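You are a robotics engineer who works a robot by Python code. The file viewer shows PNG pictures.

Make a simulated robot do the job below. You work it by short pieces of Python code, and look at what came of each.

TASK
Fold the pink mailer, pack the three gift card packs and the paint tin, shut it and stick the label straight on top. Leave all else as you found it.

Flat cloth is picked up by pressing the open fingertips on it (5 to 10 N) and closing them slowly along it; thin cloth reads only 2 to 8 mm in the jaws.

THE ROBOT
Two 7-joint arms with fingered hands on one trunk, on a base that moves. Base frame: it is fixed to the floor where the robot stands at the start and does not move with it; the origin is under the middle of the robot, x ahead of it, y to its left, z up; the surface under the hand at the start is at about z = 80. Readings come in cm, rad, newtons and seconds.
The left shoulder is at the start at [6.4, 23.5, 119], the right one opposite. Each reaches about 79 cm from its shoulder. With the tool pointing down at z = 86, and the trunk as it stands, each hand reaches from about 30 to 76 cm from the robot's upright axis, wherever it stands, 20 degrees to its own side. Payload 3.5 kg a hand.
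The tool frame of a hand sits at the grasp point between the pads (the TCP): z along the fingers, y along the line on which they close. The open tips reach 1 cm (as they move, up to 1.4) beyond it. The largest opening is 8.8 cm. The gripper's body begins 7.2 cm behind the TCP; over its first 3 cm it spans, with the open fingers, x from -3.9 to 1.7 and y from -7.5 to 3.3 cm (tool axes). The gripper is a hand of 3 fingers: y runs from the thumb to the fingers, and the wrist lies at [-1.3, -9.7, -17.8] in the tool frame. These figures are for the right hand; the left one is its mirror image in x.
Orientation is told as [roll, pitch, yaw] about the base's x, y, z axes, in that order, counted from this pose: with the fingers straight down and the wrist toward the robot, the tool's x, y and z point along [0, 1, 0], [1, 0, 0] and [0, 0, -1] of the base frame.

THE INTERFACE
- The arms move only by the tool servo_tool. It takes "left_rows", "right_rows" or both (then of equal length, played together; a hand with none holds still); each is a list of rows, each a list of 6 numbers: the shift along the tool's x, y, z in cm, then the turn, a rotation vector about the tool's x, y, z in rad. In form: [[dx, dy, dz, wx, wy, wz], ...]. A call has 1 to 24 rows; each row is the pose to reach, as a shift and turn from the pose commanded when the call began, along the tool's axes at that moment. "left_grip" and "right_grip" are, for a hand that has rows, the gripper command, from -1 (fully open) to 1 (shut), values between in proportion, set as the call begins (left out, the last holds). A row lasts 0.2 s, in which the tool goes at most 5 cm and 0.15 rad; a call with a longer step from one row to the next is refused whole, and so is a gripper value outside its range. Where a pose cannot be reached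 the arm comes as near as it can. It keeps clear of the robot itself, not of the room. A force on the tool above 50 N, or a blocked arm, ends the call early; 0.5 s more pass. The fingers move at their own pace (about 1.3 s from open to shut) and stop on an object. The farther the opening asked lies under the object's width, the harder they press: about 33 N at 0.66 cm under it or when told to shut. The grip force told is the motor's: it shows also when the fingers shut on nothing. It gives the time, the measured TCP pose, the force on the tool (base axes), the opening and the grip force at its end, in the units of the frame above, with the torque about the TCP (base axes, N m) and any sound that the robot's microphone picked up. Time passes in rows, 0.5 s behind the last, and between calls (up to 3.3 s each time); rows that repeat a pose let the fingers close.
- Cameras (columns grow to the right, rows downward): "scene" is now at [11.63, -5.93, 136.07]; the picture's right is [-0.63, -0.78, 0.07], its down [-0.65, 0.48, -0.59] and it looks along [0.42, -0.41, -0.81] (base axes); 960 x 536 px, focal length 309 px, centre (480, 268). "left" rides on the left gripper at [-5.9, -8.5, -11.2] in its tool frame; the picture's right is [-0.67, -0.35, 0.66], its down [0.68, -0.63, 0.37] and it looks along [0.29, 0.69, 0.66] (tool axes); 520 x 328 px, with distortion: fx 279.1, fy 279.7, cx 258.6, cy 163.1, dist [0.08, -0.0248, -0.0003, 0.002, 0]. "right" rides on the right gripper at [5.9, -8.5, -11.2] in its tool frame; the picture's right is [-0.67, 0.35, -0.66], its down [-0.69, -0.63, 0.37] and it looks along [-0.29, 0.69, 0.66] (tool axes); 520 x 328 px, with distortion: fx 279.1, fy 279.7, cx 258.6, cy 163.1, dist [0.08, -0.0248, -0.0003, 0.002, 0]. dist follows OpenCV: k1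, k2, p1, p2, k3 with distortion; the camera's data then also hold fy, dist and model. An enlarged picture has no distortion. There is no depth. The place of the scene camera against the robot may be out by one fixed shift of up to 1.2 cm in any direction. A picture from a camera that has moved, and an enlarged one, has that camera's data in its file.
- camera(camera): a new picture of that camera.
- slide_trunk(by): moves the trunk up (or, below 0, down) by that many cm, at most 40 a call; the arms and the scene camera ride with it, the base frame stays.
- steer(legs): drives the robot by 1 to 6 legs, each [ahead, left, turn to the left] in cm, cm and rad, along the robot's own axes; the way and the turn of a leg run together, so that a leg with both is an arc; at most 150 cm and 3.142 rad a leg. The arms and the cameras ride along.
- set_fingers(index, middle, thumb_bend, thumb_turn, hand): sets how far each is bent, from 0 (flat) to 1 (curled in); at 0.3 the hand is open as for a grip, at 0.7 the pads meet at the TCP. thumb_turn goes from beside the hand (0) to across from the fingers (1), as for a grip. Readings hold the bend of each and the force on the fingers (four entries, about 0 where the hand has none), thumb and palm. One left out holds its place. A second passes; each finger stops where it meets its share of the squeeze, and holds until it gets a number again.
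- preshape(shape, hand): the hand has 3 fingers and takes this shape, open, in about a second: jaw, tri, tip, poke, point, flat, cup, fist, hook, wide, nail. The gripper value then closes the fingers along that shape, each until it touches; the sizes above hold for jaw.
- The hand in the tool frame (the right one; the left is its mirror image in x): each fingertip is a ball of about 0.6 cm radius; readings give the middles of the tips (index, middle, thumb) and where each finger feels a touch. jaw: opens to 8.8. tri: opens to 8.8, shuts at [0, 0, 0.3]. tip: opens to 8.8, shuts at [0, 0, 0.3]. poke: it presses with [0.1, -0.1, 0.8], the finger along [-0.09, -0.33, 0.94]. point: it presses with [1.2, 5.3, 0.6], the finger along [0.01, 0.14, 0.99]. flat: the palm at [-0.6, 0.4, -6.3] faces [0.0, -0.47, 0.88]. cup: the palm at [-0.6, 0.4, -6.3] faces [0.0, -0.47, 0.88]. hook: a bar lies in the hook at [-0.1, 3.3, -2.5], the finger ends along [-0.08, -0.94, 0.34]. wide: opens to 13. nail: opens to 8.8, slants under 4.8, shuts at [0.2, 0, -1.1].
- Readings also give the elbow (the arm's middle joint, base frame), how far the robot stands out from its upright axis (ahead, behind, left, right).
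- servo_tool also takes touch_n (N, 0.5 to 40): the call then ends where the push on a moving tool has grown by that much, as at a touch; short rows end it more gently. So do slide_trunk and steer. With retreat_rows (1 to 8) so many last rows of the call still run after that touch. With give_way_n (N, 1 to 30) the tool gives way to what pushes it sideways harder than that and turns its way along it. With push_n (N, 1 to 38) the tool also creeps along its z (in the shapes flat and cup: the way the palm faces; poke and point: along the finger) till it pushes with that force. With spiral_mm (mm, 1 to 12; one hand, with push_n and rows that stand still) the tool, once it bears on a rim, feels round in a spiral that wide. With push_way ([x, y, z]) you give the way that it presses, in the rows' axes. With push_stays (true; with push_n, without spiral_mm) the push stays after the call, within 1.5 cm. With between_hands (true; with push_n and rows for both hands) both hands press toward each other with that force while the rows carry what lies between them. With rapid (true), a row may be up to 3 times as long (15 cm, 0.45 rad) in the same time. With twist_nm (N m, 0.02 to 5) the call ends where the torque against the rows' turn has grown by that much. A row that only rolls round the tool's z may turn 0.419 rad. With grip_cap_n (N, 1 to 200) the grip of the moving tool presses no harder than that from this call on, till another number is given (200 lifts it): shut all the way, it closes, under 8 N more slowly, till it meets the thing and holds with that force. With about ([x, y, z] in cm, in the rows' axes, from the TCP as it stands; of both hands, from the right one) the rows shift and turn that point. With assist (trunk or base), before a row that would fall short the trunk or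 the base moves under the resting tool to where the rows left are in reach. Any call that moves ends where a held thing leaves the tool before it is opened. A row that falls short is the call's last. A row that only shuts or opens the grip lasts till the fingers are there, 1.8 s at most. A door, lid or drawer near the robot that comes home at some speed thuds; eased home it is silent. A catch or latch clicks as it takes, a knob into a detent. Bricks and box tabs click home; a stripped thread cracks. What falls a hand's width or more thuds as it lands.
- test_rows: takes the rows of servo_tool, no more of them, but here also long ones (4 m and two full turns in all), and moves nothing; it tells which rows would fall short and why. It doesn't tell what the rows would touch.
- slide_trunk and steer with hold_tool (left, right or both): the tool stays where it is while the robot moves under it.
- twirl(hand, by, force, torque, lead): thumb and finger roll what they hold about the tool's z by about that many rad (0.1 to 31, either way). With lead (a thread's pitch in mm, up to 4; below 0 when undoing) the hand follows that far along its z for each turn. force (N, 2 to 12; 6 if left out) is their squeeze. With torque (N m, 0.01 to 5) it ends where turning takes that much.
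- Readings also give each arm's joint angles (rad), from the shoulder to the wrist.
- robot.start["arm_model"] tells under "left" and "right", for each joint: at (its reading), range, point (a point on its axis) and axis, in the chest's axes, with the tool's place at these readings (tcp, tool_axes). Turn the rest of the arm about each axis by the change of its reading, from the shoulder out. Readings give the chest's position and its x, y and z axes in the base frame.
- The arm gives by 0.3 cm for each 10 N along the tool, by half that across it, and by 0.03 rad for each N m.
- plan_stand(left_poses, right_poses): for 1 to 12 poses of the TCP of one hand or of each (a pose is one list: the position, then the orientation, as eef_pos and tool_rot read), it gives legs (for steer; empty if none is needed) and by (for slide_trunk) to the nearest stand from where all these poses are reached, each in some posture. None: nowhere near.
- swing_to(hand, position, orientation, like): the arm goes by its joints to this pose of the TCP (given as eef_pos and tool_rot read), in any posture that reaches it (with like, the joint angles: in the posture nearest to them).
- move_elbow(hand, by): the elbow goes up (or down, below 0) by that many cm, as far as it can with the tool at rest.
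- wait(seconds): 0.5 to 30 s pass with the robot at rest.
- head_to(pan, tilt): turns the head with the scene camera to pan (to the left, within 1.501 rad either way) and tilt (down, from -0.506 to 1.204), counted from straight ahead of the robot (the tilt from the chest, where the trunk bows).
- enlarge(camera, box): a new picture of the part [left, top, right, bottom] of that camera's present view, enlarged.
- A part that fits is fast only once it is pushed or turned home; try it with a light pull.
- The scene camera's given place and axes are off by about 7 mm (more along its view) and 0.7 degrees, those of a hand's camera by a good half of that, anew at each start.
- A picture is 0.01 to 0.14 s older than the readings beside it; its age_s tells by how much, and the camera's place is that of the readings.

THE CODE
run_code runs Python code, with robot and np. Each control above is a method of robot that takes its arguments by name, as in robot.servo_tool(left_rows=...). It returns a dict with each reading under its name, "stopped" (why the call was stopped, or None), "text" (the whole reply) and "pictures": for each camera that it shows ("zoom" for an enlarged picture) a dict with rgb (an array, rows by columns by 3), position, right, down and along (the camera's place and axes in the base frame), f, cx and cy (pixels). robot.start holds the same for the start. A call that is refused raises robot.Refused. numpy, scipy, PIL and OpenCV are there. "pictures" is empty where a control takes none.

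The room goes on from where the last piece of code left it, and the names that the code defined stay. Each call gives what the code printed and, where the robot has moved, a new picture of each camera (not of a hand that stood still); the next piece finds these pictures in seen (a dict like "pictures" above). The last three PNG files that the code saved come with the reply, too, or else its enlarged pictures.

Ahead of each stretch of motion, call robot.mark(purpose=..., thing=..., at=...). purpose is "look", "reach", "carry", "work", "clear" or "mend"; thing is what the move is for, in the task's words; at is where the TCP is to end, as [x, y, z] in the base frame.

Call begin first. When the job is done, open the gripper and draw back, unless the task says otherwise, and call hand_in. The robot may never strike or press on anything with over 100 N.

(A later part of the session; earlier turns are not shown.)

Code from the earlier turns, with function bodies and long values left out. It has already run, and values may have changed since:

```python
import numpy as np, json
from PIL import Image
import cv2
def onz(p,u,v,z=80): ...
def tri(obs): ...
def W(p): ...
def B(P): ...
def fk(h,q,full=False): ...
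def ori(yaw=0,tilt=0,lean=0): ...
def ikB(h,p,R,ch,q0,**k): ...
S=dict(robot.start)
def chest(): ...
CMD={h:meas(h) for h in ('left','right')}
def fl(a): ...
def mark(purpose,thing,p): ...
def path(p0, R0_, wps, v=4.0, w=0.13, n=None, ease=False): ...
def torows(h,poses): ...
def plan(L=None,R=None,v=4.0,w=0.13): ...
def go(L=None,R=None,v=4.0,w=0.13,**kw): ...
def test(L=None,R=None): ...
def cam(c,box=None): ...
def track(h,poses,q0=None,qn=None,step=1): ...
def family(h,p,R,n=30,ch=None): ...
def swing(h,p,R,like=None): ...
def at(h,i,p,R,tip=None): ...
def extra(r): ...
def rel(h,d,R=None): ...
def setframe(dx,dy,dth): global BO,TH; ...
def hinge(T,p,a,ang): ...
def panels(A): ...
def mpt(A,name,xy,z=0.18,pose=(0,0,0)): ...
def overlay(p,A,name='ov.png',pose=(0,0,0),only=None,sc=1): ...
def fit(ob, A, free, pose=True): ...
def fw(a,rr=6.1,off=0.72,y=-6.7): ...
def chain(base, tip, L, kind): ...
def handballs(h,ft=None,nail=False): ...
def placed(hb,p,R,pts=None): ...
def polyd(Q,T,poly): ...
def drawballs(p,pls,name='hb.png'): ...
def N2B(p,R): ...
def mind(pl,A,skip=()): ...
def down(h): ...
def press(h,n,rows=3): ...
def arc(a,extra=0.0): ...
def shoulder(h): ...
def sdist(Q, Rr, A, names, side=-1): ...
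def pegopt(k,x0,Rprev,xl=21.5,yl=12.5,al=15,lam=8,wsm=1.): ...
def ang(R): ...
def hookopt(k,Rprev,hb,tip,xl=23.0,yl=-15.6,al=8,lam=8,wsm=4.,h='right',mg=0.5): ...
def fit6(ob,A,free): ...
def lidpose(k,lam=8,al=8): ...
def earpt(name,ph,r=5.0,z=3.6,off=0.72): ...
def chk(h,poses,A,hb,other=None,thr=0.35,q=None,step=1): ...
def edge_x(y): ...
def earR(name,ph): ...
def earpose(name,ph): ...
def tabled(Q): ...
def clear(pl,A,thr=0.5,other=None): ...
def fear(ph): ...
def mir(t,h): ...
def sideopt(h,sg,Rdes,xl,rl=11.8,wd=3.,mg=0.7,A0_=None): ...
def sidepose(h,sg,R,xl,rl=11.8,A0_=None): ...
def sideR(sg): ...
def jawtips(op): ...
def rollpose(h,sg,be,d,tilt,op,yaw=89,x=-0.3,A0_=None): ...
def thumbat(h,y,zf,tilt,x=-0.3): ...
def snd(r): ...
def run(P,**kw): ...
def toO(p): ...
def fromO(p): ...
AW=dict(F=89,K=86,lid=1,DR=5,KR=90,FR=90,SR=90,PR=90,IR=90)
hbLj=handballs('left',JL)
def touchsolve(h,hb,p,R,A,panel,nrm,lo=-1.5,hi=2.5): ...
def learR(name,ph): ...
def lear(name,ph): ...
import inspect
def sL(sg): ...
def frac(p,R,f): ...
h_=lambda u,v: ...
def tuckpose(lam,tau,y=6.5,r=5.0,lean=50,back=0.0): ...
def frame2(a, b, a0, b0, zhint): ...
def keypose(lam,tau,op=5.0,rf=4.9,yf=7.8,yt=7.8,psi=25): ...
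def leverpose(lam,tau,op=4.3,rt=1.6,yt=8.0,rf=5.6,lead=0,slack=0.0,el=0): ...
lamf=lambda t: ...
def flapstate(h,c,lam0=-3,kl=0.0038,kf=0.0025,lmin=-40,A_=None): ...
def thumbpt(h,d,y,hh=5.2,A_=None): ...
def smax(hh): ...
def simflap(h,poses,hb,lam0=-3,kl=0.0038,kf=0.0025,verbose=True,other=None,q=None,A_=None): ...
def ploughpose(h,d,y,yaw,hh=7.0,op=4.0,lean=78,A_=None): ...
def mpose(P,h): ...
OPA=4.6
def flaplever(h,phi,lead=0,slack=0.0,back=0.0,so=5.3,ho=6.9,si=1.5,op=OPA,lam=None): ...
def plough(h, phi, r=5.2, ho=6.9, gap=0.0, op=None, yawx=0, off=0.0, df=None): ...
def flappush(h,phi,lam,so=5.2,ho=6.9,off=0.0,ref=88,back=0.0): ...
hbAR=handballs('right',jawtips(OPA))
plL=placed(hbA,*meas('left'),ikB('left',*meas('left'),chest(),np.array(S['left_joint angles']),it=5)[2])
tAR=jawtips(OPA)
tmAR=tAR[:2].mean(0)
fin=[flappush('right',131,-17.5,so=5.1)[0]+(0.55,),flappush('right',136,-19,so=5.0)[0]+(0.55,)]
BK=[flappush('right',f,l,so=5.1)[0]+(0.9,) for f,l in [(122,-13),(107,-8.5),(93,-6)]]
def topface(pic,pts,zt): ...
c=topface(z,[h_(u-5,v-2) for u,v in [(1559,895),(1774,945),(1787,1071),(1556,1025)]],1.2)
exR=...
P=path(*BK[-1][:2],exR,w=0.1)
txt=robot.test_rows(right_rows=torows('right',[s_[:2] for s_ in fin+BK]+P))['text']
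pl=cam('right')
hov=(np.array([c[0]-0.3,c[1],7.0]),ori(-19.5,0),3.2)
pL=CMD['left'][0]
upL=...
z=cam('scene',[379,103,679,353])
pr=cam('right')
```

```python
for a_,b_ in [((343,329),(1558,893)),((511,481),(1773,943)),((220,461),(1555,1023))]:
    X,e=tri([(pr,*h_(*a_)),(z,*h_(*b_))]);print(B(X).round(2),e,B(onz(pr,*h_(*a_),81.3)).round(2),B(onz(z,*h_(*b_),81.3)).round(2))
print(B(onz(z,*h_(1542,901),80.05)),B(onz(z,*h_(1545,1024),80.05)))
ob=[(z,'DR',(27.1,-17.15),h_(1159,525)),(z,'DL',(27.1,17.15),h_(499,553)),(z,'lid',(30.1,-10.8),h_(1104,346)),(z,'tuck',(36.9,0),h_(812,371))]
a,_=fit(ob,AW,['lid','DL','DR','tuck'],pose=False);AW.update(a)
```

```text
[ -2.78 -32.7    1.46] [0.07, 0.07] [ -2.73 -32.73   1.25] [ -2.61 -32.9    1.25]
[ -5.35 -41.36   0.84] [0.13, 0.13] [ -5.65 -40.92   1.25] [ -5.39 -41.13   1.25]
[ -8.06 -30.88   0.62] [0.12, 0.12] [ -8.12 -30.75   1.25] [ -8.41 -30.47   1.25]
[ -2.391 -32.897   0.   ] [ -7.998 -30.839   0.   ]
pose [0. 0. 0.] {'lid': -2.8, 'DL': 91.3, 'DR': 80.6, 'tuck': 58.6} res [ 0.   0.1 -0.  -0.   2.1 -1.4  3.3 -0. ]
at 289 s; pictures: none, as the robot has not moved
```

```python
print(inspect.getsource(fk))
pom=B([56.5,-5.2,80.05]);cup=B([60,6.5,80.05]);print(pom,cup,B([74,13.5,80.05]),B([51,19,80.05]))
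hp=(np.array([pom[0]-0.3,pom[1],8.0]),ori(-3,0))
qn,e,pts=ikB('left',*hp,chest(),np.array([0.6,0.7,-0.6,1.7,1.0,-1.4,0.6]),it=60);print(qn.round(2),e,pts[3].round(0))
def fkB(h,q):
    c,A=chest();p,R,pts=fk(h,q,True);return c+A@p,A@R,pts@A.T+c
q0=np.array(S['left_joint angles'])
for f in np.linspace(0,1,11):
    p,R,pts=fkB('left',q0+f*(qn-q0));pl_=placed(hbLj,p,R,pts)
    dc=(np.maximum(np.hypot(*(pl_[1][:,:2]-cup[:2]).T)-4.5,pl_[1][:,2]-10)-pl_[2]).min()
    print(p.round(1),ang(R),clear(pl_,AW,1.5),round(dc,1))
```

```text
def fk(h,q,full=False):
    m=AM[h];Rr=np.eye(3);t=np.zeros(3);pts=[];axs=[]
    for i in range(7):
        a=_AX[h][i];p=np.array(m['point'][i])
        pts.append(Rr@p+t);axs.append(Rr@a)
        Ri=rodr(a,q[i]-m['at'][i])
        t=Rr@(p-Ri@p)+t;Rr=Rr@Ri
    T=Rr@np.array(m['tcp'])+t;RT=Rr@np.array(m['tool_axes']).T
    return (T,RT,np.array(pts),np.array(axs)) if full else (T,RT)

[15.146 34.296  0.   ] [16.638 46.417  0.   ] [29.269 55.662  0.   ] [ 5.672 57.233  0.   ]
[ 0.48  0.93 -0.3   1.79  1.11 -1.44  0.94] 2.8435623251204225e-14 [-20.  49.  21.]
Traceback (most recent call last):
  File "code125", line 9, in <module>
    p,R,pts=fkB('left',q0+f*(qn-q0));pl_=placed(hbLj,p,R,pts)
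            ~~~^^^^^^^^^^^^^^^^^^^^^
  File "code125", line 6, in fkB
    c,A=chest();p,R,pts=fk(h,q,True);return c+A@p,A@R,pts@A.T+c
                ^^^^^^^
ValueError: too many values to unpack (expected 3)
at 289 s; pictures: none, as the robot has not moved
```

```python
def fkB(h,q):
    c,A=chest();p,R,pts,_=fk(h,q,True);return c+A@p,A@R,pts@A.T+c
def cupd(pl_): return round(float((np.maximum(np.hypot(*(pl_[1][:,:2]-cup[:2]).T)-4.7,pl_[1][:,2]-10.3)-pl_[2]).min()),1)
for f in np.linspace(0,1,11):
    p,R,pts=fkB('left',q0+f*(qn-q0));pl_=placed(hbLj,p,R,pts)
    print(p.round(1),ang(R),clear(pl_,AW,1.5),cupd(pl_))
wp=[(np.array([2,24,12.]),ori(-50,2)),(np.array([9,31,10.]),ori(-22,0)),hp]
P=path(*CMD['left'],wp,v=3.5,w=0.12)
chk('left',P,AW,hbLj)
print(robot.test_rows(left_rows=torows('left',P))['text'])
```

```text
[-3.2 16.9 13.6] [-72.   3.  -0.] [] 19.8
[-4.5 13.4 12.8] [-79.   4.  -4.] [] 19.6
[-5.1 10.7 12.2] [-84.   5.  -7.] [] 19.4
[-4.6  8.5 11.9] [-86.   5.  -7.] [] 19.4
[-3.1  7.1 11.8] [-85.   5.  -7.] [] 18.1
[-0.3  6.6 11.9] [-80.   6.  -6.] [('DL', 'palm', -0.2)] 17.3
[ 3.4  7.7 12. ] [-71.   6.  -4.] [('tuck', 'flange', 1.2), ('DL', 'palm', -1.5), ('DL', 't0', -1.5), ('DL', 't1', 0.0), ('DL', 't2', 1.0)] 15.8
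[ 7.6 10.7 11.8] [-58.   5.  -3.] [('lid', 'i0', -0.9), ('lid', 'i1', -0.6), ('lid', 'i2', 0.2), ('lid', 'm0', -0.1), ('lid', 'm1', 1.5), ('lid', 'palm', -0.5), ('DL', 'i0', 0.9), ('DL', 'm0', 0.3), ('DL', 'palm', -1.4), ('DL', 't0', 0.8)] 14.7
[11.6 16.1 11.2] [-42.   4.  -3.] [] 13.7
[14.4 24.1  9.9] [-24.   2.  -2.] [] 10.8
[14.8 34.3  8. ] [-3. -0.  0.] [] 4.4
0 [-1.6 19.  13.1] [-66.   3.  -0.] [ 2.18  1.21 -2.55  2.29  2.45  0.12 -0.89] 3.2 []
1 [-0.1 21.  12.6] [-59.   2.  -0.] [ 2.17  1.24 -2.55  2.27  2.6   0.15 -1.01] 4.9 []
2 [ 1.3 23.  12.2] [-53.   2.  -0.] [ 2.17  1.27 -2.55  2.24  2.72  0.17 -1.09] 6.4 []
3 [ 2.8 24.8 11.8] [-47.   2.  -0.] [ 2.16  1.29 -2.55  2.21  2.82  0.2  -1.14] 7.4 []
4 [ 4.3 26.3 11.3] [-41.   1.  -0.] [ 2.15  1.28 -2.55  2.17  2.84  0.24 -1.13] 9.0 []
5 [ 5.9 27.9 10.9] [-34.   1.  -0.] [ 2.16  1.26 -2.55  2.14  2.84  0.27 -1.07] 11.3 []
6 [ 7.5 29.5 10.4] [-28.   0.  -0.] [ 2.17  1.23 -2.55  2.1   2.84  0.31 -1.  ] 14.0 []
7 [ 9. 31. 10.] [-22.  -0.   0.] [ 2.17  1.2  -2.55  2.06  2.84  0.34 -0.93] 17.0 []
8 [11.  32.1  9.3] [-16.  -0.   0.] [ 2.16  1.14 -2.55  2.    2.84  0.37 -0.83] 18.7 []
9 [12.9 33.2  8.7] [-9. -0.  0.] [ 2.15  1.08 -2.55  1.95  2.84  0.4  -0.72] 21.2 []
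10 [14.8 34.3  8. ] [-3. -0.  0.] [ 2.15  1.01 -2.55  1.9   2.84  0.42 -0.61] 24.7 []
left hand would fall short: row 3, 4, 5, 6, 7, 8, 9, 10, 11 (row 3: joint 3, 5 at its end (1 is at the shoulder); short by 2.5 cm and 0.105 rad; another posture of the arm reaches the last pose; with assist the robot looks for a place from which the rows are in reach)
left fingertips at the last pose, as now bent (base frame): [[58.9, -6.3, 87.5], [59.2, -4.9, 87.6], [53.3, -4.5, 87.6]]
at 289 s; pictures: scene
```

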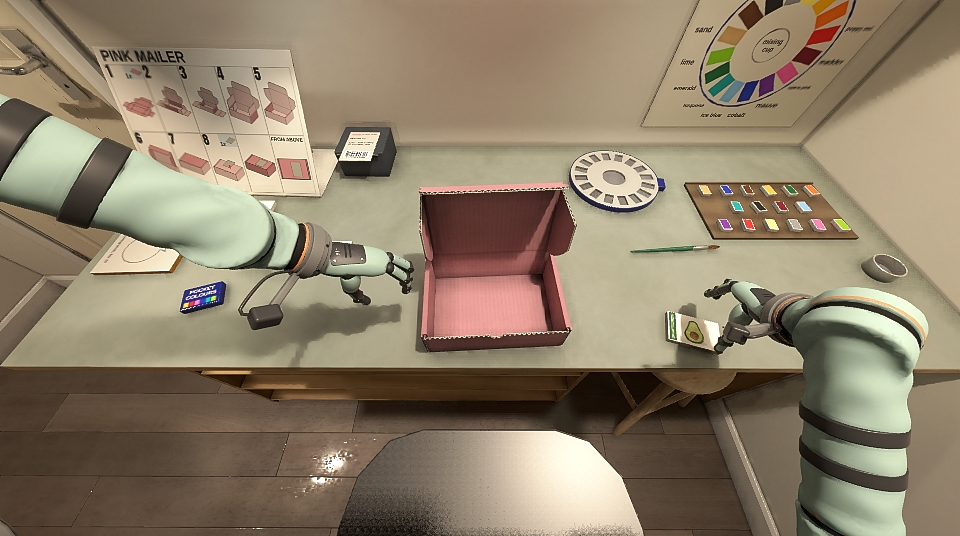

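```python
av=np.array([-6.89,-35.84]);Rav=ori(-20,0)
mark('reach','avocado gift card pack',np.r_[av,1.15])
Lw=[(np.array([2.0,31,13.5]),ori(-70,3),2.5)]
Rw=[(np.r_[av,3.5],Rav,1.5),(np.r_[av,1.8],Rav,1.0),(np.r_[av,1.17],Rav,0.4)]
PP2=plan(Lw,Rw,w=0.1)
q=chk('left',PP2['left'],AW,hbLj,step=3)
txt=robot.test_rows(left_rows=torows('left',PP2['left']),right_rows=torows('right',PP2['right']))['text'];print(txt)
if 'every row' in txt:
    r=run(PP2,left_grip=-1)
    r=run({'right':[CMD['right']]},right_grip=1,grip_cap_n=15)
q0=np.array(S['left_joint angles'])
for f in np.linspace(0,1,11):
    p,R,pts=fkB('left',q0+f*(qn-q0));pl_=placed(hbLj,p,R,pts)
    print(p.round(1),ang(R),clear(pl_,AW,2.5),cupd(pl_))
```

```text
0 [-2.2 19.3 13.5] [-72.   3.  -0.] [ 2.12  1.29 -2.51  2.28  2.3  -0.03 -0.79] 0.0 []
3 [ 0.3 26.3 13.5] [-71.   3.  -0.] [ 1.83  1.59 -2.18  2.15  2.39 -0.41 -0.87] 0.0 []
every row is in reach
left fingertips at the last pose, as now bent (base frame): [[43.0, -9.3, 93.2], [44.4, -9.0, 93.3], [42.4, -3.4, 92.9]]
right fingertips at the last pose, as now bent (base frame): [[27.5, -72.6, 80.9], [26.9, -73.9, 80.8], [18.7, -68.2, 81.0]]
t 291.1
left p [ 1.98 31.   13.42] yaw,tilt,lean [-69.9   3.2   0. ] F [-0.7 -0.3  0.2] open 8.16 grip 0.0 ff [0.1, 0.0, 0.1, 0.0, 0.1, 0.0] 
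    tips [[3.06, 26.44, 13.36], [4.55, 26.63, 13.32], [0.27, 35.69, 13.06]] q [ 1.66  1.68 -2.    2.03  2.57 -0.58 -1.03] elbow [-22.  54.  46.]
right p [ -7.   -35.76   1.1 ] yaw,tilt,lean [-19.9  -0.1   0.2] F [-0.  -0.3  0.4] open 8.23 grip 0.0 ff [0.0, 0.0, 0.0, 0.0, 0.1, 0.0] 
    tips [[-2.22, -36.9, 0.89], [-2.54, -38.37, 0.8], [-11.74, -34.02, 1.03]] q [-0.19  0.32  0.24  2.26  0.75 -1.65  0.74] elbow [-44. -31.   9.]
stopped: None {'left_mean force': [0.06, 0.04, -0.4], 'right_mean force': [-0.04, -0.12, -0.11], 'right_touch': [[0.48, 3.51, 0.13], [-0.85, 3.39, 0.32], [0.09, -2.39, 0.24]]}
t 293.0
right p [ -6.91 -35.91   1.07] yaw,tilt,lean [-19.9  -0.1   0.2] F [-0.1  0.1  0.6] open 5.65 grip 15.3 ff [5.4, 7.3, 0.0, 0.0, 12.5, 0.1] 
    tips [[-3.08, -36.72, 0.54], [-3.57, -38.01, 0.69], [-9.38, -34.96, 0.75]] q [-0.18  0.32  0.24  2.25  0.75 -1.65  0.74] elbow [-43. -31.  10.]
[ 1.9 31.1 13.6] [-70.   3.   0.] [] 11.7
[ 2.3 29.6 12.8] [-73.  -0.  -1.] [] 11.3
[ 2.9 28.1 12. ] [-74.  -4.  -2.] [] 11.2
[ 3.9 26.7 11.3] [-74.  -6.  -1.] [] 10.7
[ 5.2 25.5 10.6] [-71.  -8.  -0.] [] 11.1
[ 6.8 24.6 10.2] [-66.  -9.   1.] [] 11.4
[ 8.7 24.3  9.9] [-58.  -8.   2.] [] 11.3
[10.7 24.8  9.7] [-48.  -6.   3.] [] 10.9
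[12.6 26.6  9.5] [-35.  -4.   3.] [] 9.5
[14.2 29.7  9. ] [-20.  -2.   2.] [] 8.1
[14.8 34.4  8. ] [-3.  0. -0.] [] 4.3
at 293 s; pictures: scene, right, left
```

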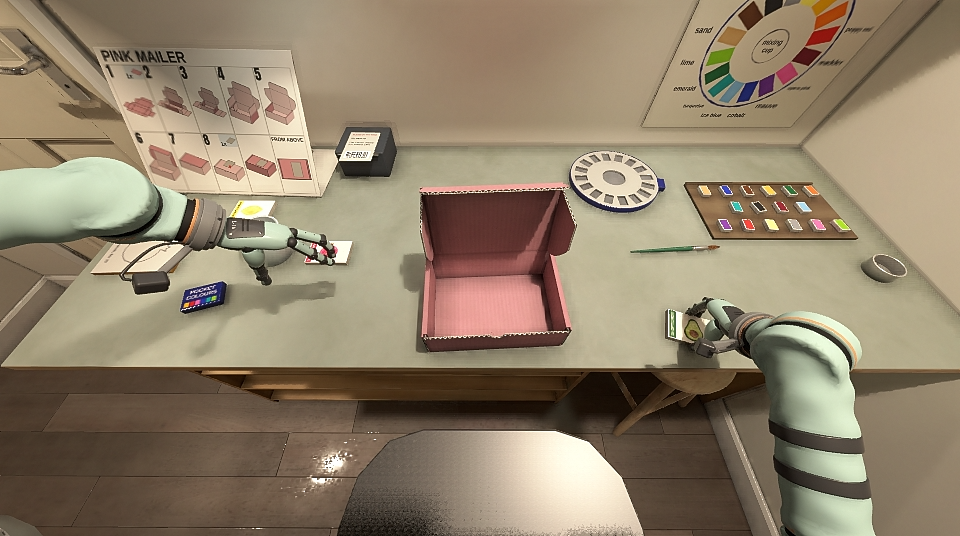

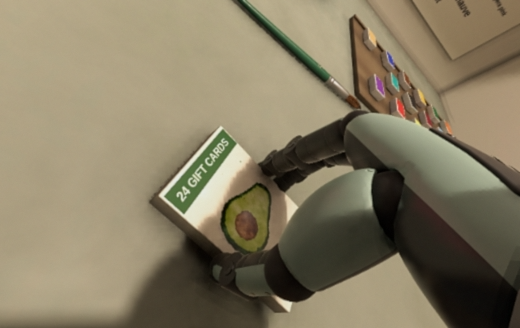

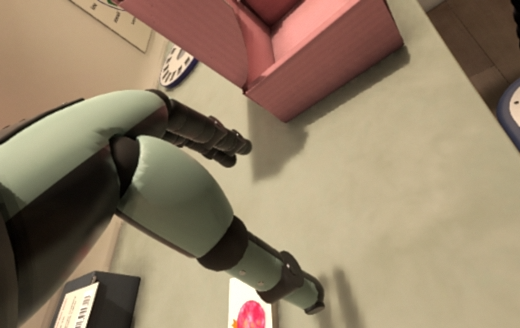

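```python
hb57R=handballs('right');Rb=ori(0,0)
Rw=[(np.array([-6.7,-35.8,3.5]),Rav,1.6),(np.array([-5.0,-31,8.5]),ori(-15,0),3),(np.array([-4.2,-20,10.0]),ori(-6,0),3.8),(np.array([-4.0,-9,10.0]),Rb,3.8),(np.array([-2.0,-5.2,9.6]),Rb,2.5),(np.array([-0.6,-4.9,7.0]),Rb,2.0),(np.array([-0.6,-4.9,2.2]),Rb,1.8)]
Lw=[(np.array([8,33,11.5]),ori(-40,1),1.2),(np.array([pom[0]-0.8,pom[1],7.5]),ori(-3,0),1.2)]
PP2=plan(Lw,Rw,w=0.1)
chk('right',PP2['right'],AW,hb57R,thr=0.7,step=5)
q=np.array(S['left_joint angles'])
for p_,R_ in PP2['left']:
    q,e,pts=ikB('left',p_,R_,chest(),q,it=12);print(cupd(placed(hbLj,p_,R_,pts)),end=' ')
print(q.round(2))
txt=robot.test_rows(left_rows=torows('left',PP2['left']),right_rows=torows('right',PP2['right']))['text'];print(txt,len(PP2['left']))
```

```text
0 [ -6.8 -35.8   2.7] [-20.  -0.   0.] [-0.16  0.33  0.26  2.27  0.79 -1.72  0.78] 0.0 []
5 [ -4.5 -23.6   9.5] [-9. -0.  0.] [ 0.07  0.22 -0.    2.47  0.9  -2.24  1.06] 0.0 []
10 [-2.8 -6.8  9.8] [-0. -0.  0.] [ 0.23 -0.01 -0.49  2.32  0.6  -2.33  1.23] 0.0 []
15 [-0.6 -4.9  2.2] [-0. -0.  0.] [ 0.26  0.16 -0.62  2.09  0.46 -1.94  1.28] 0.0 []
11.1 10.7 10.3 9.8 9.3 8.8 8.3 7.8 7.3 6.8 6.3 5.9 5.5 5.1 4.7 4.4 [ 2.13  1.01 -2.55  1.9   2.84  0.44 -0.63]
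every row is in reach
left fingertips at the last pose, as now bent (base frame): [[60.2, -6.6, 87.1], [60.8, -5.3, 87.0], [50.8, -4.0, 87.3]]
right fingertips at the last pose, as now bent (base frame): [[38.3, -41.4, 81.6], [38.1, -42.8, 81.8], [31.7, -40.8, 81.8]] 16
at 295 s; pictures: scene
```

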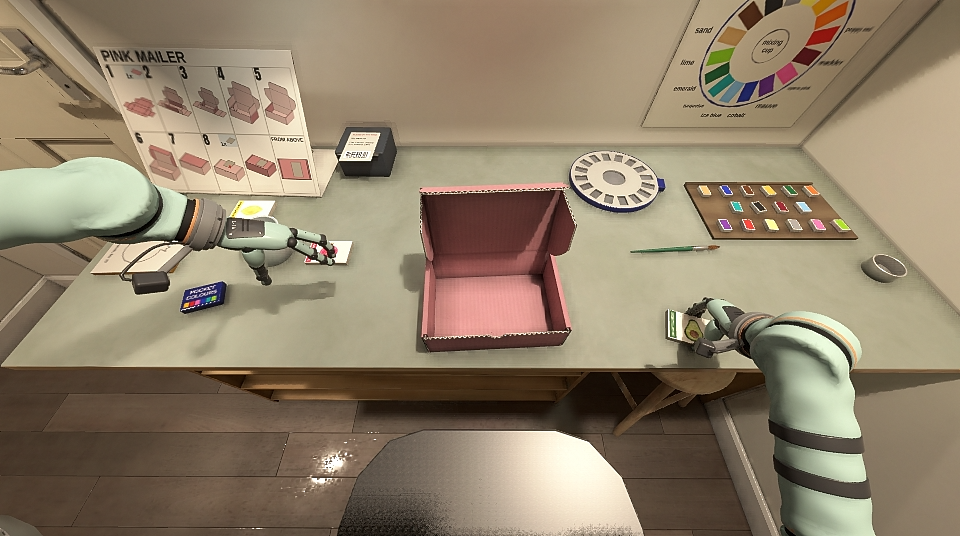

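```python
hp=(np.array([pom[0]-0.6,pom[1],7.5]),ori(-3,0))
mark('reach','pomegranate gift card pack',hp[0])
swing('left',*hp,like=qn)
mark('carry','avocado gift card pack',[-0.6,-4.9,1.35])
r=go(R=Rw,w=0.1,quiet=True);print(S['right_force'],S['right_opening'])
r=go(R=[(np.array([-0.6,-4.9,1.05]),Rb)],v=0.3,touch_n=3)
pl=cam('left');Image.fromarray(cv2.resize(pl['rgb'],None,fx=2,fy=2,interpolation=cv2.INTER_CUBIC)).save('a.png')
```

```text
None {'right_touch': [[0.54, 3.44, 0.27], [-0.95, 3.34, 0.4], [-0.03, -2.46, 0.26]]}
left p [14.49 34.35  7.45] yaw,tilt,lean [-2.9 -0.2 -0.2] F [-0.8  0.5 -0.2] open 8.17 grip 0.0 ff [0.1, 0.1, 0.0, 0.0, 0.0, 0.0] 
    tips [[19.09, 33.56, 7.12], [19.5, 35.0, 7.05], [9.48, 34.6, 7.39]] q [ 0.46  0.95 -0.31  1.8   1.11 -1.42  0.96] elbow [-21.  49.  21.]
stopped: None {'right_touch': [[0.35, 3.41, 0.19], [-0.91, 3.4, 0.29], [-0.01, -2.35, 0.27]]}
[-0.5, -0.1, 1.2] 5.7
stopped: stopped in row 4 (right hand): the force on the tool changed by as much as was asked; the commanded pose now lies on the row's line, as far along as the tool got {'right_touch': [[0.43, 3.32, 0.09], [-0.91, 3.41, 0.25], [-0.03, -2.42, 0.27]]}
t 302.7
right p [-0.59 -4.93  1.37] yaw,tilt,lean [-0.  -0.  -0.1] F [ 0.  -0.2  0.4] open 5.7 grip 15.0 ff [4.6, 7.5, 0.0, 0.0, 12.0, 0.1] 
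    tips [[3.25, -4.54, 0.83], [3.09, -5.84, 1.07], [-3.33, -4.97, 1.06]] q [ 0.41  0.36 -0.8   2.09  0.6  -1.97  1.57] elbow [-25. -29.  10.]
at 303 s; pictures: scene, right, left, a.png
```

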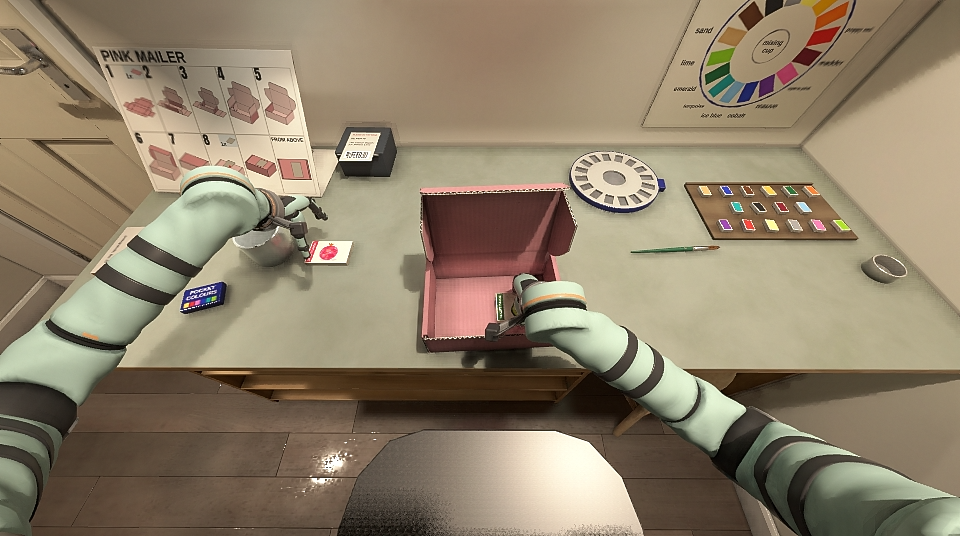

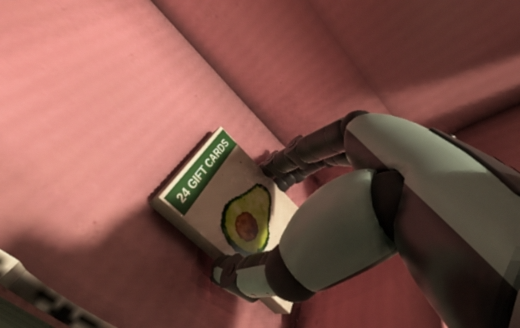

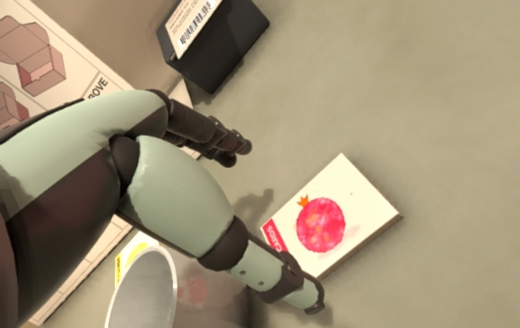

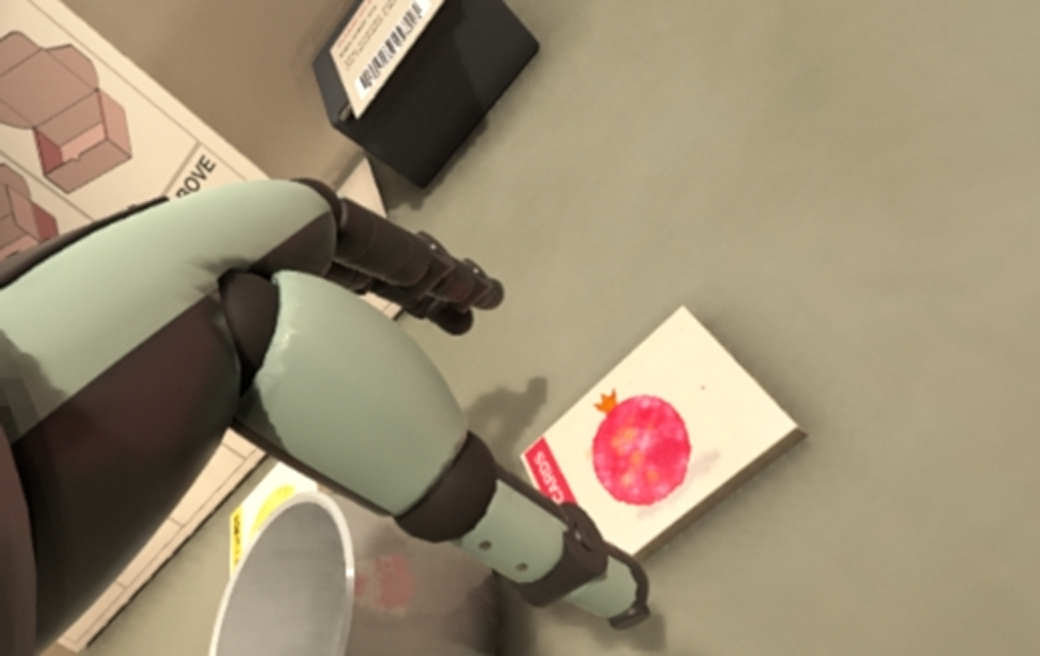

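```python
Q=[B(onz(pl,*h_(*a_),81.3)) for a_ in [(684,306),(799,425),(521,454)]];print(np.round(Q,2))
pomc=(Q[1]+Q[2])/2;d=Q[0]-Q[1];d2=Q[2]-Q[0];print(pomc,np.linalg.norm(d),np.linalg.norm(d2),np.degrees(np.arctan2(d[1],d[0])),np.degrees(np.arctan2(d2[1],d2[0]))-90)
plPom=pl
labL=cam('left',[140,0,290,100]);Image.fromarray(cv2.resize(labL['rgb'],None,fx=2,fy=2,interpolation=cv2.INTER_CUBIC)).save('a.png')
labS=cam('scene',[320,120,420,180]);Image.fromarray(labS['rgb']).save('b.png')
lemL=cam('left',[20,200,220,328]);Image.fromarray(cv2.resize(lemL['rgb'],None,fx=2,fy=2,interpolation=cv2.INTER_CUBIC)).save('c.png')
```

```text
[[17.54 29.73  1.25]
 [11.94 30.01  1.25]
 [18.09 38.24  1.25]]
[15.014 34.125  1.25 ] 5.610079049026638 8.525572478909648 -2.8388987989916137 -3.7160899611516243
at 306 s; pictures: a.png, b.png, c.png
```

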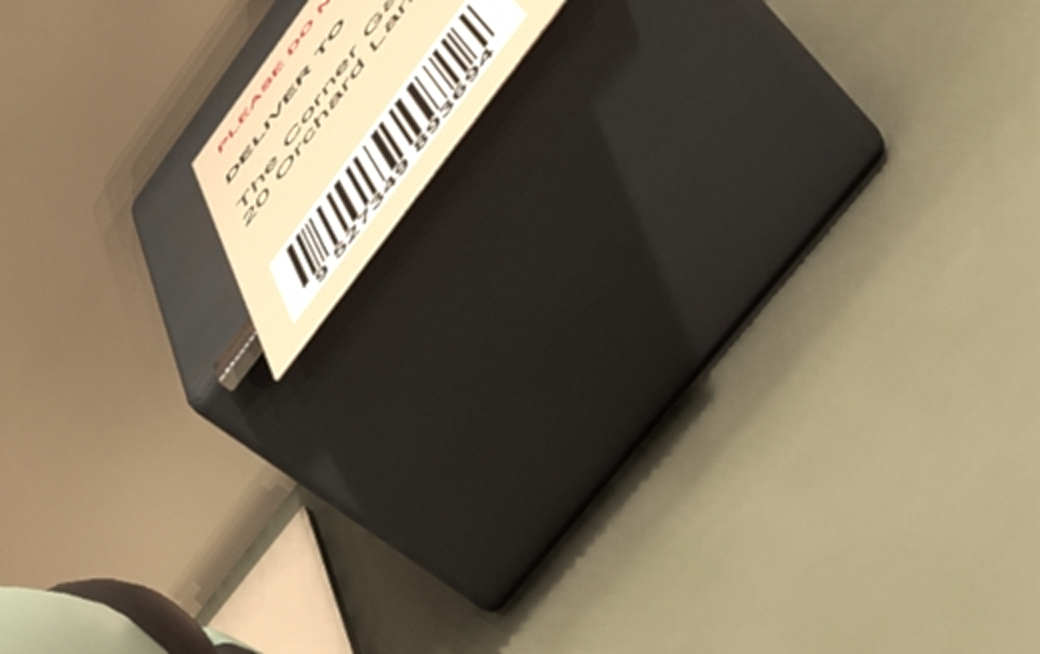

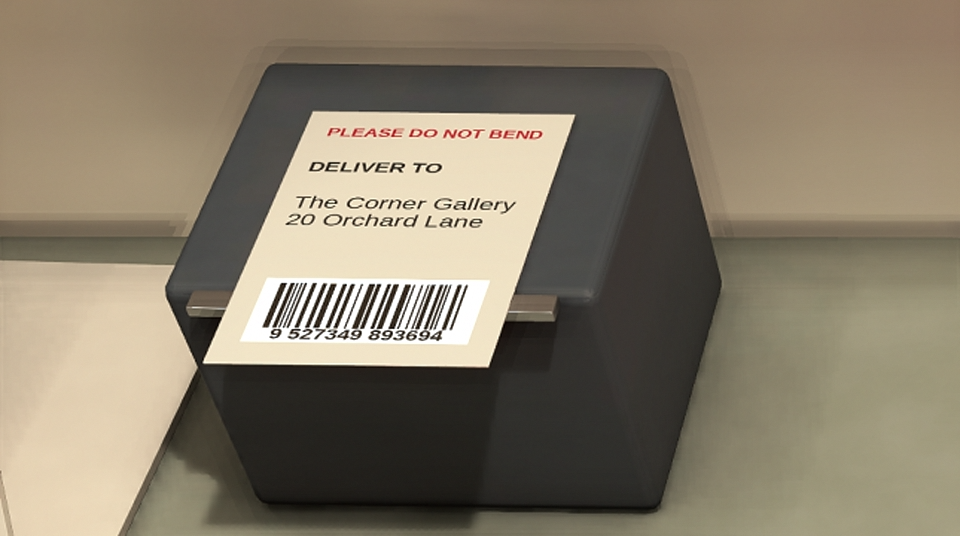

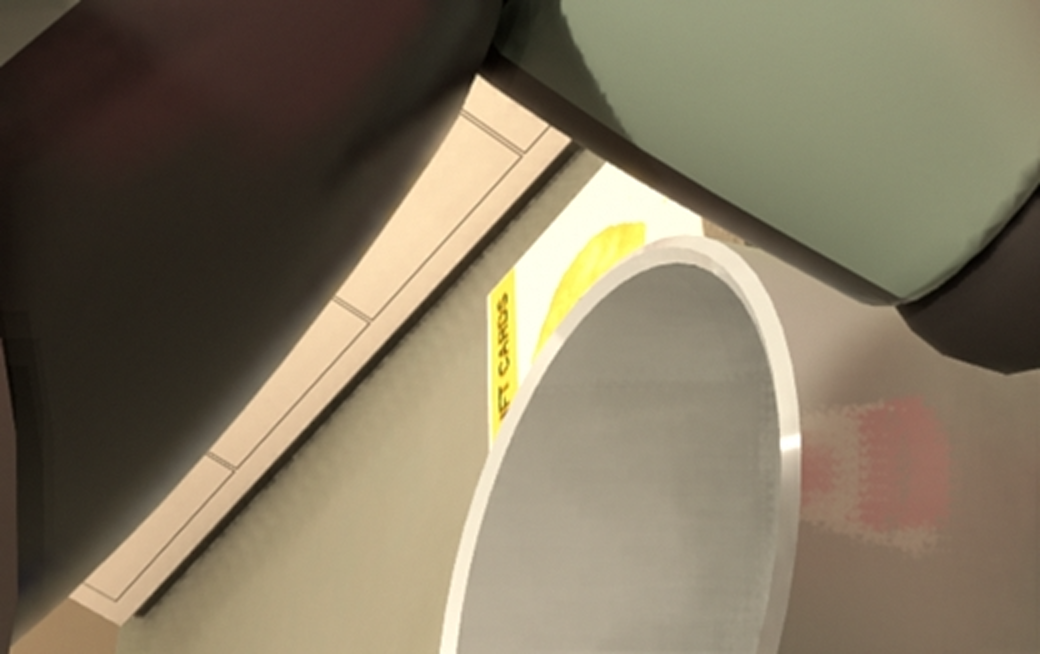

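```python
pc=np.array([15.0,34.2]);Rp=ori(-3.3,0)
Rw=[rel('right',[0,0,0.03])+(0.015,),(np.array([-0.6,-4.9,4.5]),Rb,1.6),(np.array([-1.6,-5.0,9.0]),Rb,2.5),(np.array([-4.4,-8,10.3]),Rb,2.5),(np.array([-4.2,-16,10.0]),ori(12,0),3.2),(np.array([-2.5,-21,9.5]),ori(25,2),3.0)]
Lw=[(np.r_[pc,3.5],Rp,1.2),(np.r_[pc,1.8],Rp,0.8),(np.r_[pc,1.2],Rp,0.3)]
PP2=plan(Lw,Rw,w=0.1)
chk('right',PP2['right'],AW,handballs('right',jawtips(7.3)),thr=0.5,step=50)
q=np.array(S['left_joint angles'])
for p_,R_ in PP2['left'][::3]:
    q,e,pts=ikB('left',p_,R_,chest(),q,it=12);print(cupd(placed(hbLj,p_,R_,pts)),end=' ')
txt=robot.test_rows(left_rows=torows('left',PP2['left']),right_rows=torows('right',PP2['right']))['text'];print(txt,len(PP2['left']))
if 'every row' in txt:
    mark('reach','pomegranate gift card pack',np.r_[pc,1.2])
    r=run(PP2,right_grip=round(1-7.3/4.4,3))
    r=run({'left':[CMD['left']]},left_grip=1,grip_cap_n=15)
```

```text
0 [-0.6 -4.9  1.4] [ 0. -0.  0.] [ 0.42  0.38 -0.8   2.08  0.6  -1.94  1.56] 0.0 [('base', 'i2', 0.4), ('base', 'm2', 0.3), ('base', 't2', 0.4), ('table', 'm2', 0.5)]
1 [-0.6 -4.9  1.4] [ 0. -0.  0.] [ 0.42  0.37 -0.8   2.08  0.6  -1.94  1.56] 0.0 [('base', 'i2', 0.4), ('base', 'm2', 0.3), ('base', 't2', 0.4), ('table', 'm2', 0.5)]
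4.4 4.4 3.9 3.9 3.9 every row is in reach
left fingertips at the last pose, as now bent (base frame): [[60.9, -6.9, 81.0], [61.5, -5.6, 80.9], [51.5, -4.2, 81.2]]
right fingertips at the last pose, as now bent (base frame): [[33.5, -55.2, 89.2], [33.7, -56.6, 89.4], [27.2, -57.5, 89.2]] 13
t 310.6
left p [15.18 34.21  1.27] yaw,tilt,lean [-3.5  0.1  0.1] F [0.9 0.5 0.2] open 8.17 grip 0.1 ff [0.0, 0.0, 0.0, 0.1, 0.1, 0.0] 
    tips [[19.78, 33.38, 0.96], [20.2, 34.81, 0.9], [10.18, 34.52, 1.18]] q [ 0.43  0.86 -0.37  1.67  0.96 -1.25  0.85] elbow [-21.  48.  19.]
right p [ -2.47 -21.15   9.46] yaw,tilt,lean [24.9  1.9 -0.2] F [-0.   0.1  0.9] open 7.49 grip 0.1 ff [0.0, 0.0, 0.1, 0.0, 0.0, 0.0] 
    tips [[1.12, -18.93, 9.31], [1.83, -20.2, 9.18], [-6.32, -22.92, 9.04]] q [ 0.14  0.72 -0.12  2.37  1.24 -1.71  0.7 ] elbow [-33. -40.  15.]
stopped: None {'left_mean force': [-0.21, 0.05, 0.1], 'left_touch': [[-0.53, 3.55, 0.2], [1.01, 3.37, 0.29], [-0.1, -2.23, 0.31]], 'right_mean force': [-0.02, 0.13, 0.06]}
t 312.5
left p [15.18 34.21  1.22] yaw,tilt,lean [-3.5  0.1  0.1] F [ 0.3 -0.4  0.5] open 5.68 grip 14.8 ff [4.9, 7.0, 0.0, 0.1, 11.9, 0.0] 
    tips [[19.06, 33.62, 0.7], [19.09, 35.02, 0.9], [12.44, 34.24, 0.93]] q [ 0.43  0.86 -0.37  1.67  0.96 -1.25  0.85] elbow [-21.  48.  19.]
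at 312 s; pictures: scene, right, left
```

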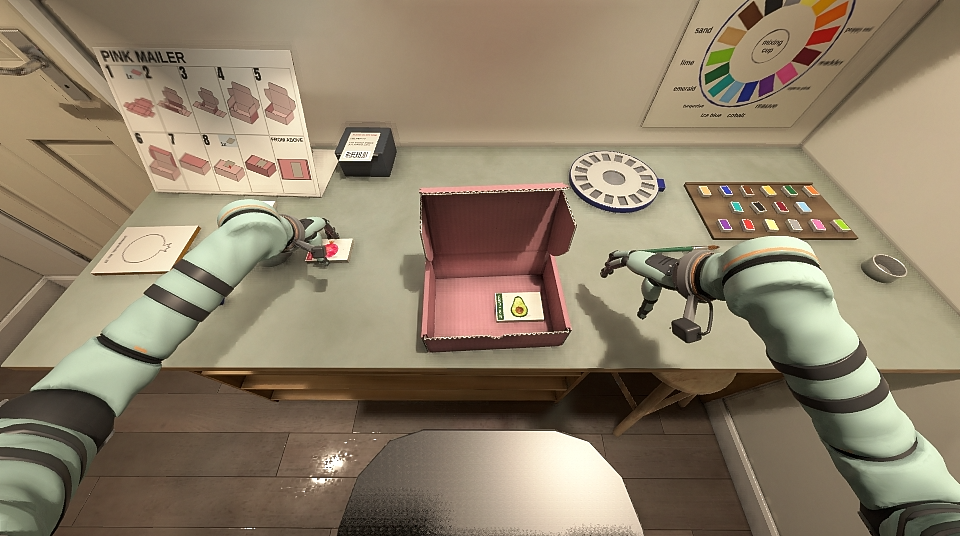

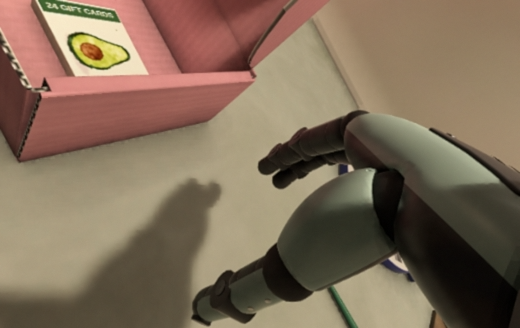

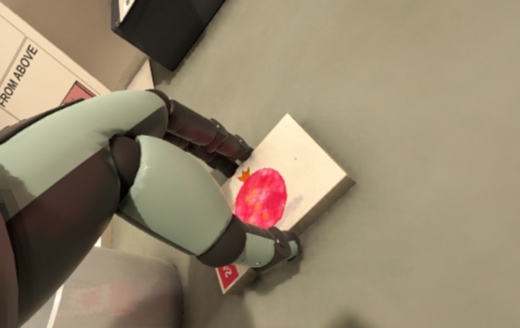

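```python
hbLg=handballs('left')
def intobox(y,zend):
    return [(np.array([-2.6,18.5,10.0]),ori(-6,0),3.8),(np.array([-4.2,14,10.0]),ori(-3,0),3.5),(np.array([-4.0,8,10.0]),Rb,3.5),(np.array([-2.0,y+0.3,9.7]),Rb,2.5),(np.array([-0.6,y,7.2]),Rb,2.0),(np.array([-0.6,y,zend+0.8]),Rb,1.8)]
Lw=[(np.array([15.0,34.1,3.3]),Rp,1.6),(np.array([8,28,8.5]),ori(-6,0),3.5)]+intobox(4.9,1.5)
P=path(*CMD['left'],Lw,w=0.1)
chk('left',P,AW,hbLg,thr=0.7,step=5)
txt=robot.test_rows(left_rows=torows('left',P))['text'];print(txt,len(P))
if 'every row' in txt:
    mark('carry','pomegranate gift card pack',[-0.6,4.9,1.5])
    r=go(L=Lw,w=0.1,quiet=True);print(S['left_force'],S['left_opening'])
    r=go(L=[(np.array([-0.6,4.9,1.15]),Rb)],v=0.3,touch_n=3)
zL=cam('scene',[150,180,310,325]);Image.fromarray(cv2.resize(zL['rgb'],None,fx=2,fy=2,interpolation=cv2.INTER_CUBIC)).save('a.png')
```

```text
0 [15.  34.1  2.8] [-3.  0.  0.] [ 0.44  0.87 -0.36  1.7   0.99 -1.3   0.87] 0.0 []
5 [ 3.6 24.1  9.1] [-6. -0.  0.] [ 0.37  0.87 -0.42  2.29  1.06 -1.81  1.4 ] 0.0 []
10 [-4.   9.3 10. ] [-1. -0.  0.] [ 0.47  0.31 -0.76  2.37  1.08 -2.69  2.08] 0.0 []
15 [-0.6  4.9  4.1] [-0. -0.  0.] [ 0.62  0.36 -0.96  2.08  0.83 -2.25  2.01] 0.0 []
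every row is in reach
left fingertips at the last pose, as now bent (base frame): [[39.8, -32.6, 81.8], [39.9, -31.2, 82.0], [33.3, -31.2, 82.0]] 17
stopped: None {'left_touch': [[-0.47, 3.5, 0.19], [0.86, 3.48, 0.29], [0.1, -2.31, 0.23]]}
[0.6, 0.0, 0.1] 5.61
stopped: stopped in row 4 (left hand): the force on the tool changed by as much as was asked; the commanded pose now lies on the row's line, as far along as the tool got {'left_touch': [[-0.53, 3.48, 0.17], [0.91, 3.35, 0.29], [-0.02, -2.32, 0.18]]}
t 317.8
left p [-0.63  4.76  1.48] yaw,tilt,lean [-0.3  0.2  0.1] F [0.1 0.  1.3] open 5.61 grip 14.9 ff [4.4, 7.8, 0.0, 0.1, 12.3, 0.1] 
    tips [[3.31, 4.3, 0.97], [3.19, 5.6, 1.24], [-3.33, 4.76, 1.24]] q [ 0.64  0.41 -1.04  2.05  0.77 -2.13  2.03] elbow [-16.  34.  14.]
at 318 s; pictures: scene, left, a.png
```

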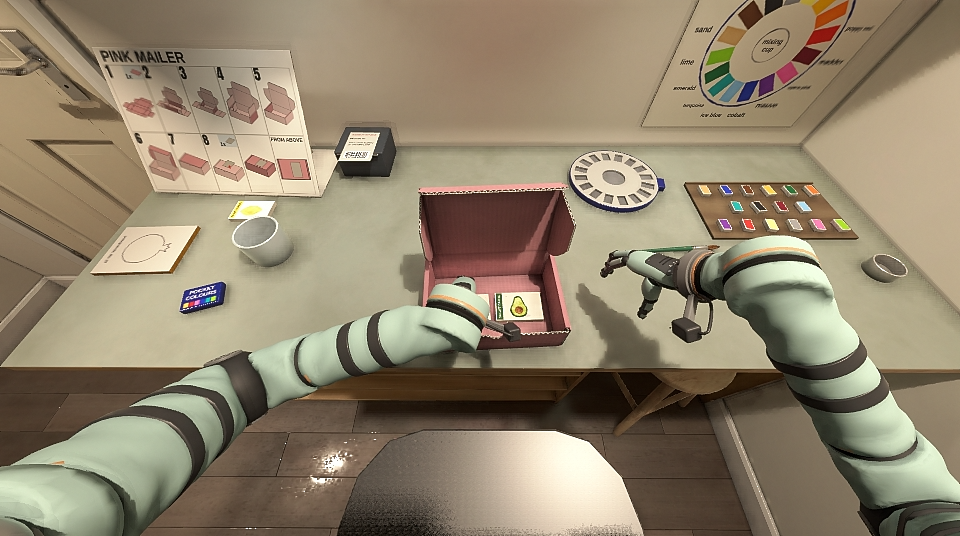

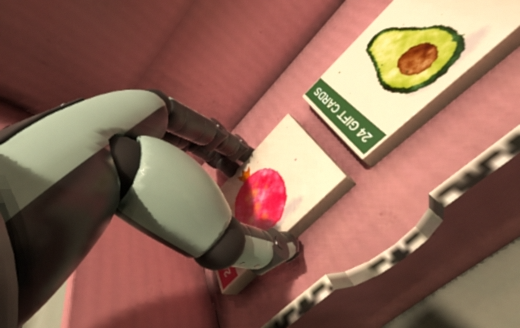

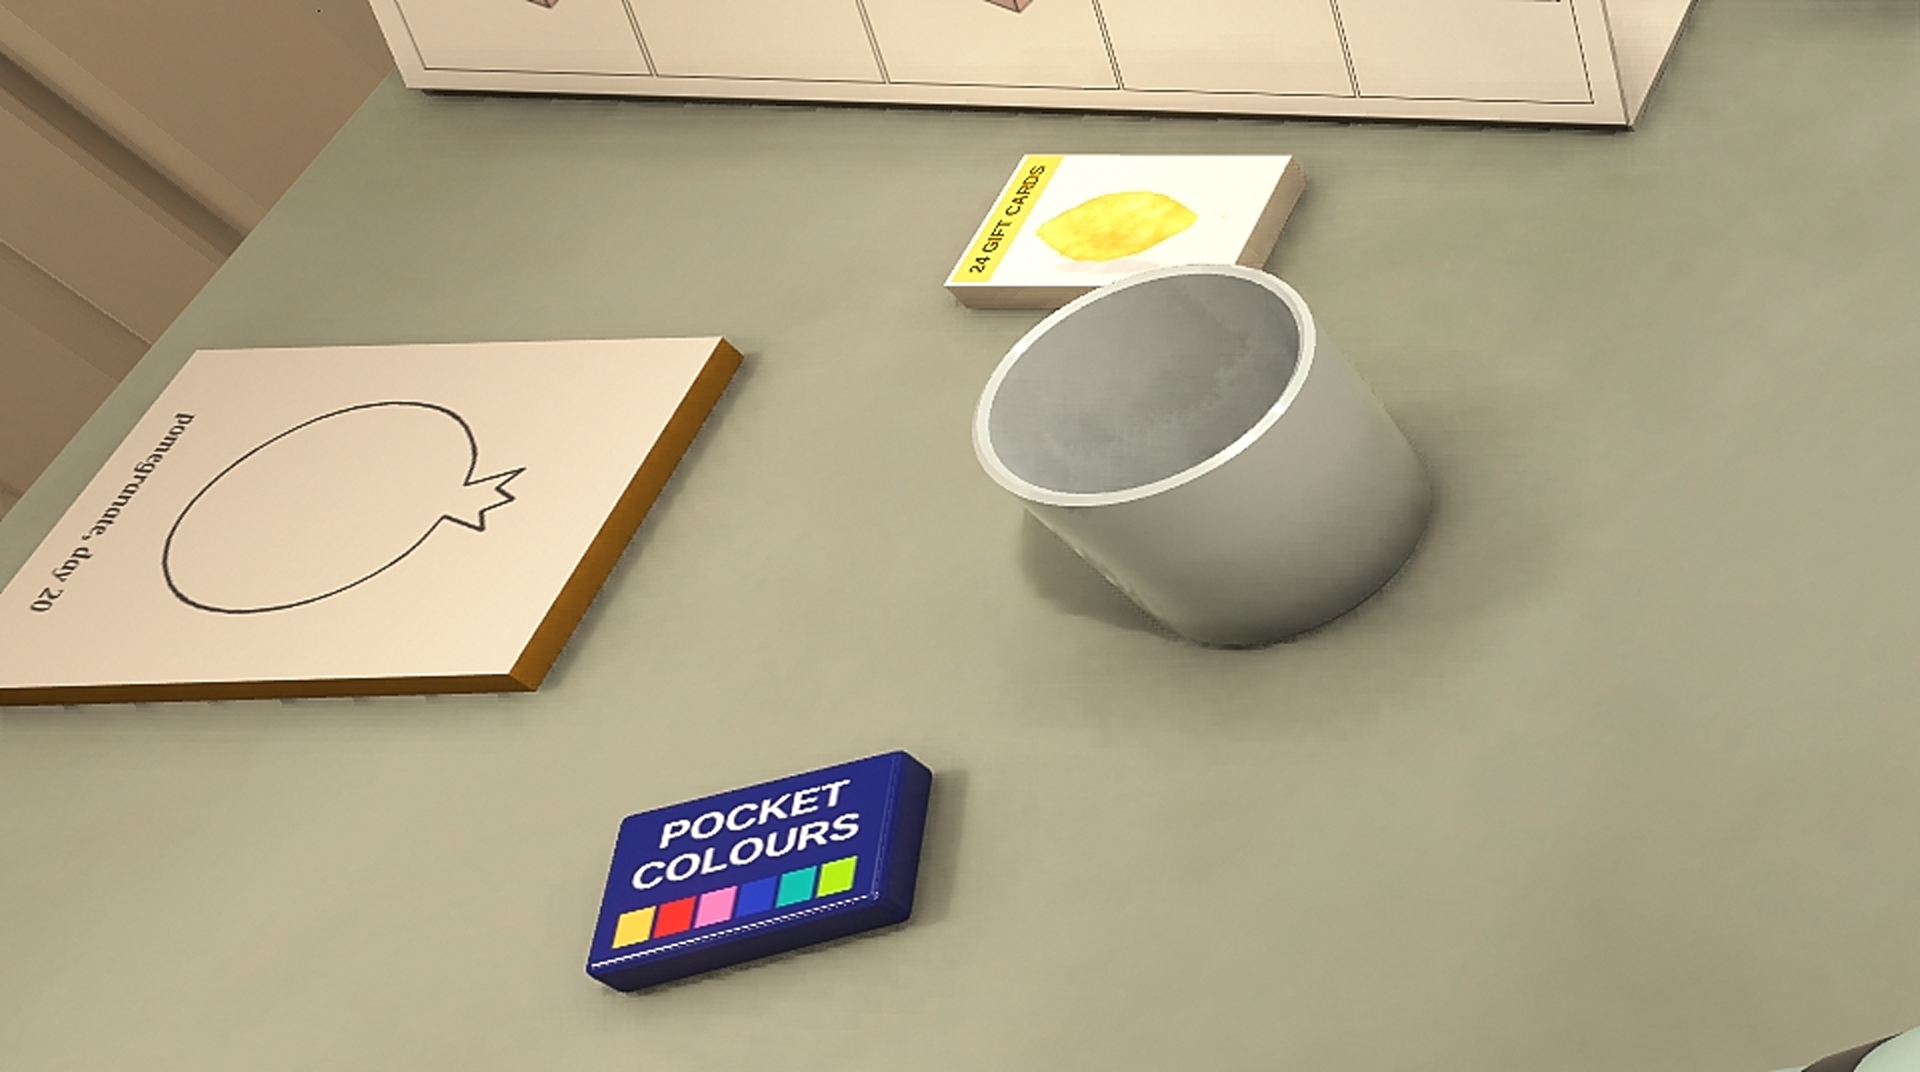

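```python
def Bz(pic,uv,zt): return B(onz(pic,*h_(*uv),80.05+zt))
def height(pic,top,bot):
    b=Bz(pic,bot,0);zs=np.arange(0,15,.02);return zs[np.argmin([np.linalg.norm(Bz(pic,top,zz_)[:2]-b[:2]) for zz_ in zs])]
print('lemon h',height(zL,(1292,156),(1307,178)),height(zL,(945,286),(964,308)))
Q=np.array([Bz(zL,a_,1.2) for a_ in [(1292,156),(1025,155),(945,286)]]);print(Q.round(2));lem=(Q[0]+Q[2])/2
d=Q[1]-Q[2];d2=Q[1]-Q[0];print(lem,np.linalg.norm(d),np.linalg.norm(d2),np.degrees(np.arctan2(d[1],d[0])),np.degrees(np.arctan2(d2[1],d2[0]))-90)
print('tin h',height(zL,(906,749),(933,773)),height(zL,(585,971),(622,993)),height(zL,(881,898),(909,920)))
tin=topface(zL,[h_(*a_) for a_ in [(623,816),(906,749),(881,899),(585,971)]],1.65)
rim=[(1230,263),(1290,285),(1316,335),(1290,410),(1200,475),(1090,505),(1010,490),(973,430),(1000,365),(1100,290)]
bot=[(1432,500),(1415,555),(1370,600),(1300,635),(1235,648),(1190,638)]
def circ(Q):
    A_=np.c_[2*Q[:,:2],np.ones(len(Q))];s_=np.linalg.lstsq(A_,(Q[:,:2]**2).sum(1),rcond=None)[0];return s_[:2],np.sqrt(s_[2]+s_[:2]@s_[:2])
cb=circ(np.array([Bz(zL,a_,0) for a_ in bot]));print('cup bottom',cb)
for zt in [7,8,9,10]: print(zt,circ(np.array([Bz(zL,a_,zt) for a_ in rim])))
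print('board foot',Bz(zL,(1630,128),0),Bz(zL,(420,93),0))
print('canvas',[Bz(zL,a_,0).round(1) for a_ in [(743,358),(537,690)]],height(zL,(722,338),(743,358)))
pS=cam('scene');print('board top?',[ (zt,B(onz(pS,290,49,80+zt)).round(1)) for zt in (20,25,30)])
print(shoulder('left'),S['trunk travel left (down, up)'])
```

```text
lemon h 0.96 0.96
[[31.18 50.53  1.2 ]
 [31.7  59.33  1.2 ]
 [25.89 59.58  1.2 ]]
[28.534 55.053  1.2  ] 5.815662573576304 8.814606106641472 -2.5060088637790616 -3.3850669950588355
tin h 1.16 1.22 1.1400000000000001
[[6.48, 59.89], [8.22, 53.24], [3.6, 51.99], [1.89, 58.64]] centre [ 5.05 55.94  1.65] sides [6.86, 4.79, 6.87, 4.76] dirs -75.5 -164.8
cup bottom (array([16.336, 46.527]), np.float64(4.006157805153139))
7 (array([16.31 , 46.463]), np.float64(4.305397790004811))
8 (array([15.397, 45.544]), np.float64(4.213605149604707))
9 (array([14.483, 44.625]), np.float64(4.121812509204555))
10 (array([13.57 , 43.707]), np.float64(4.030019868804578))
board foot [33.24  40.571  0.   ] [37.229 82.629  0.   ]
canvas [array([24.3, 66. ,  0. ]), array([11.9, 66.1,  0. ])] 0.9
board top? [(20, array([66.6, 47.7, 20. ])), (25, array([52.9, 41.2, 25. ])), (30, array([39.2, 34.6, 30. ]))]
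[-32.088  26.616  38.76 ] [-25.3, 20.1]
at 318 s; pictures: none, as the robot has not moved
```

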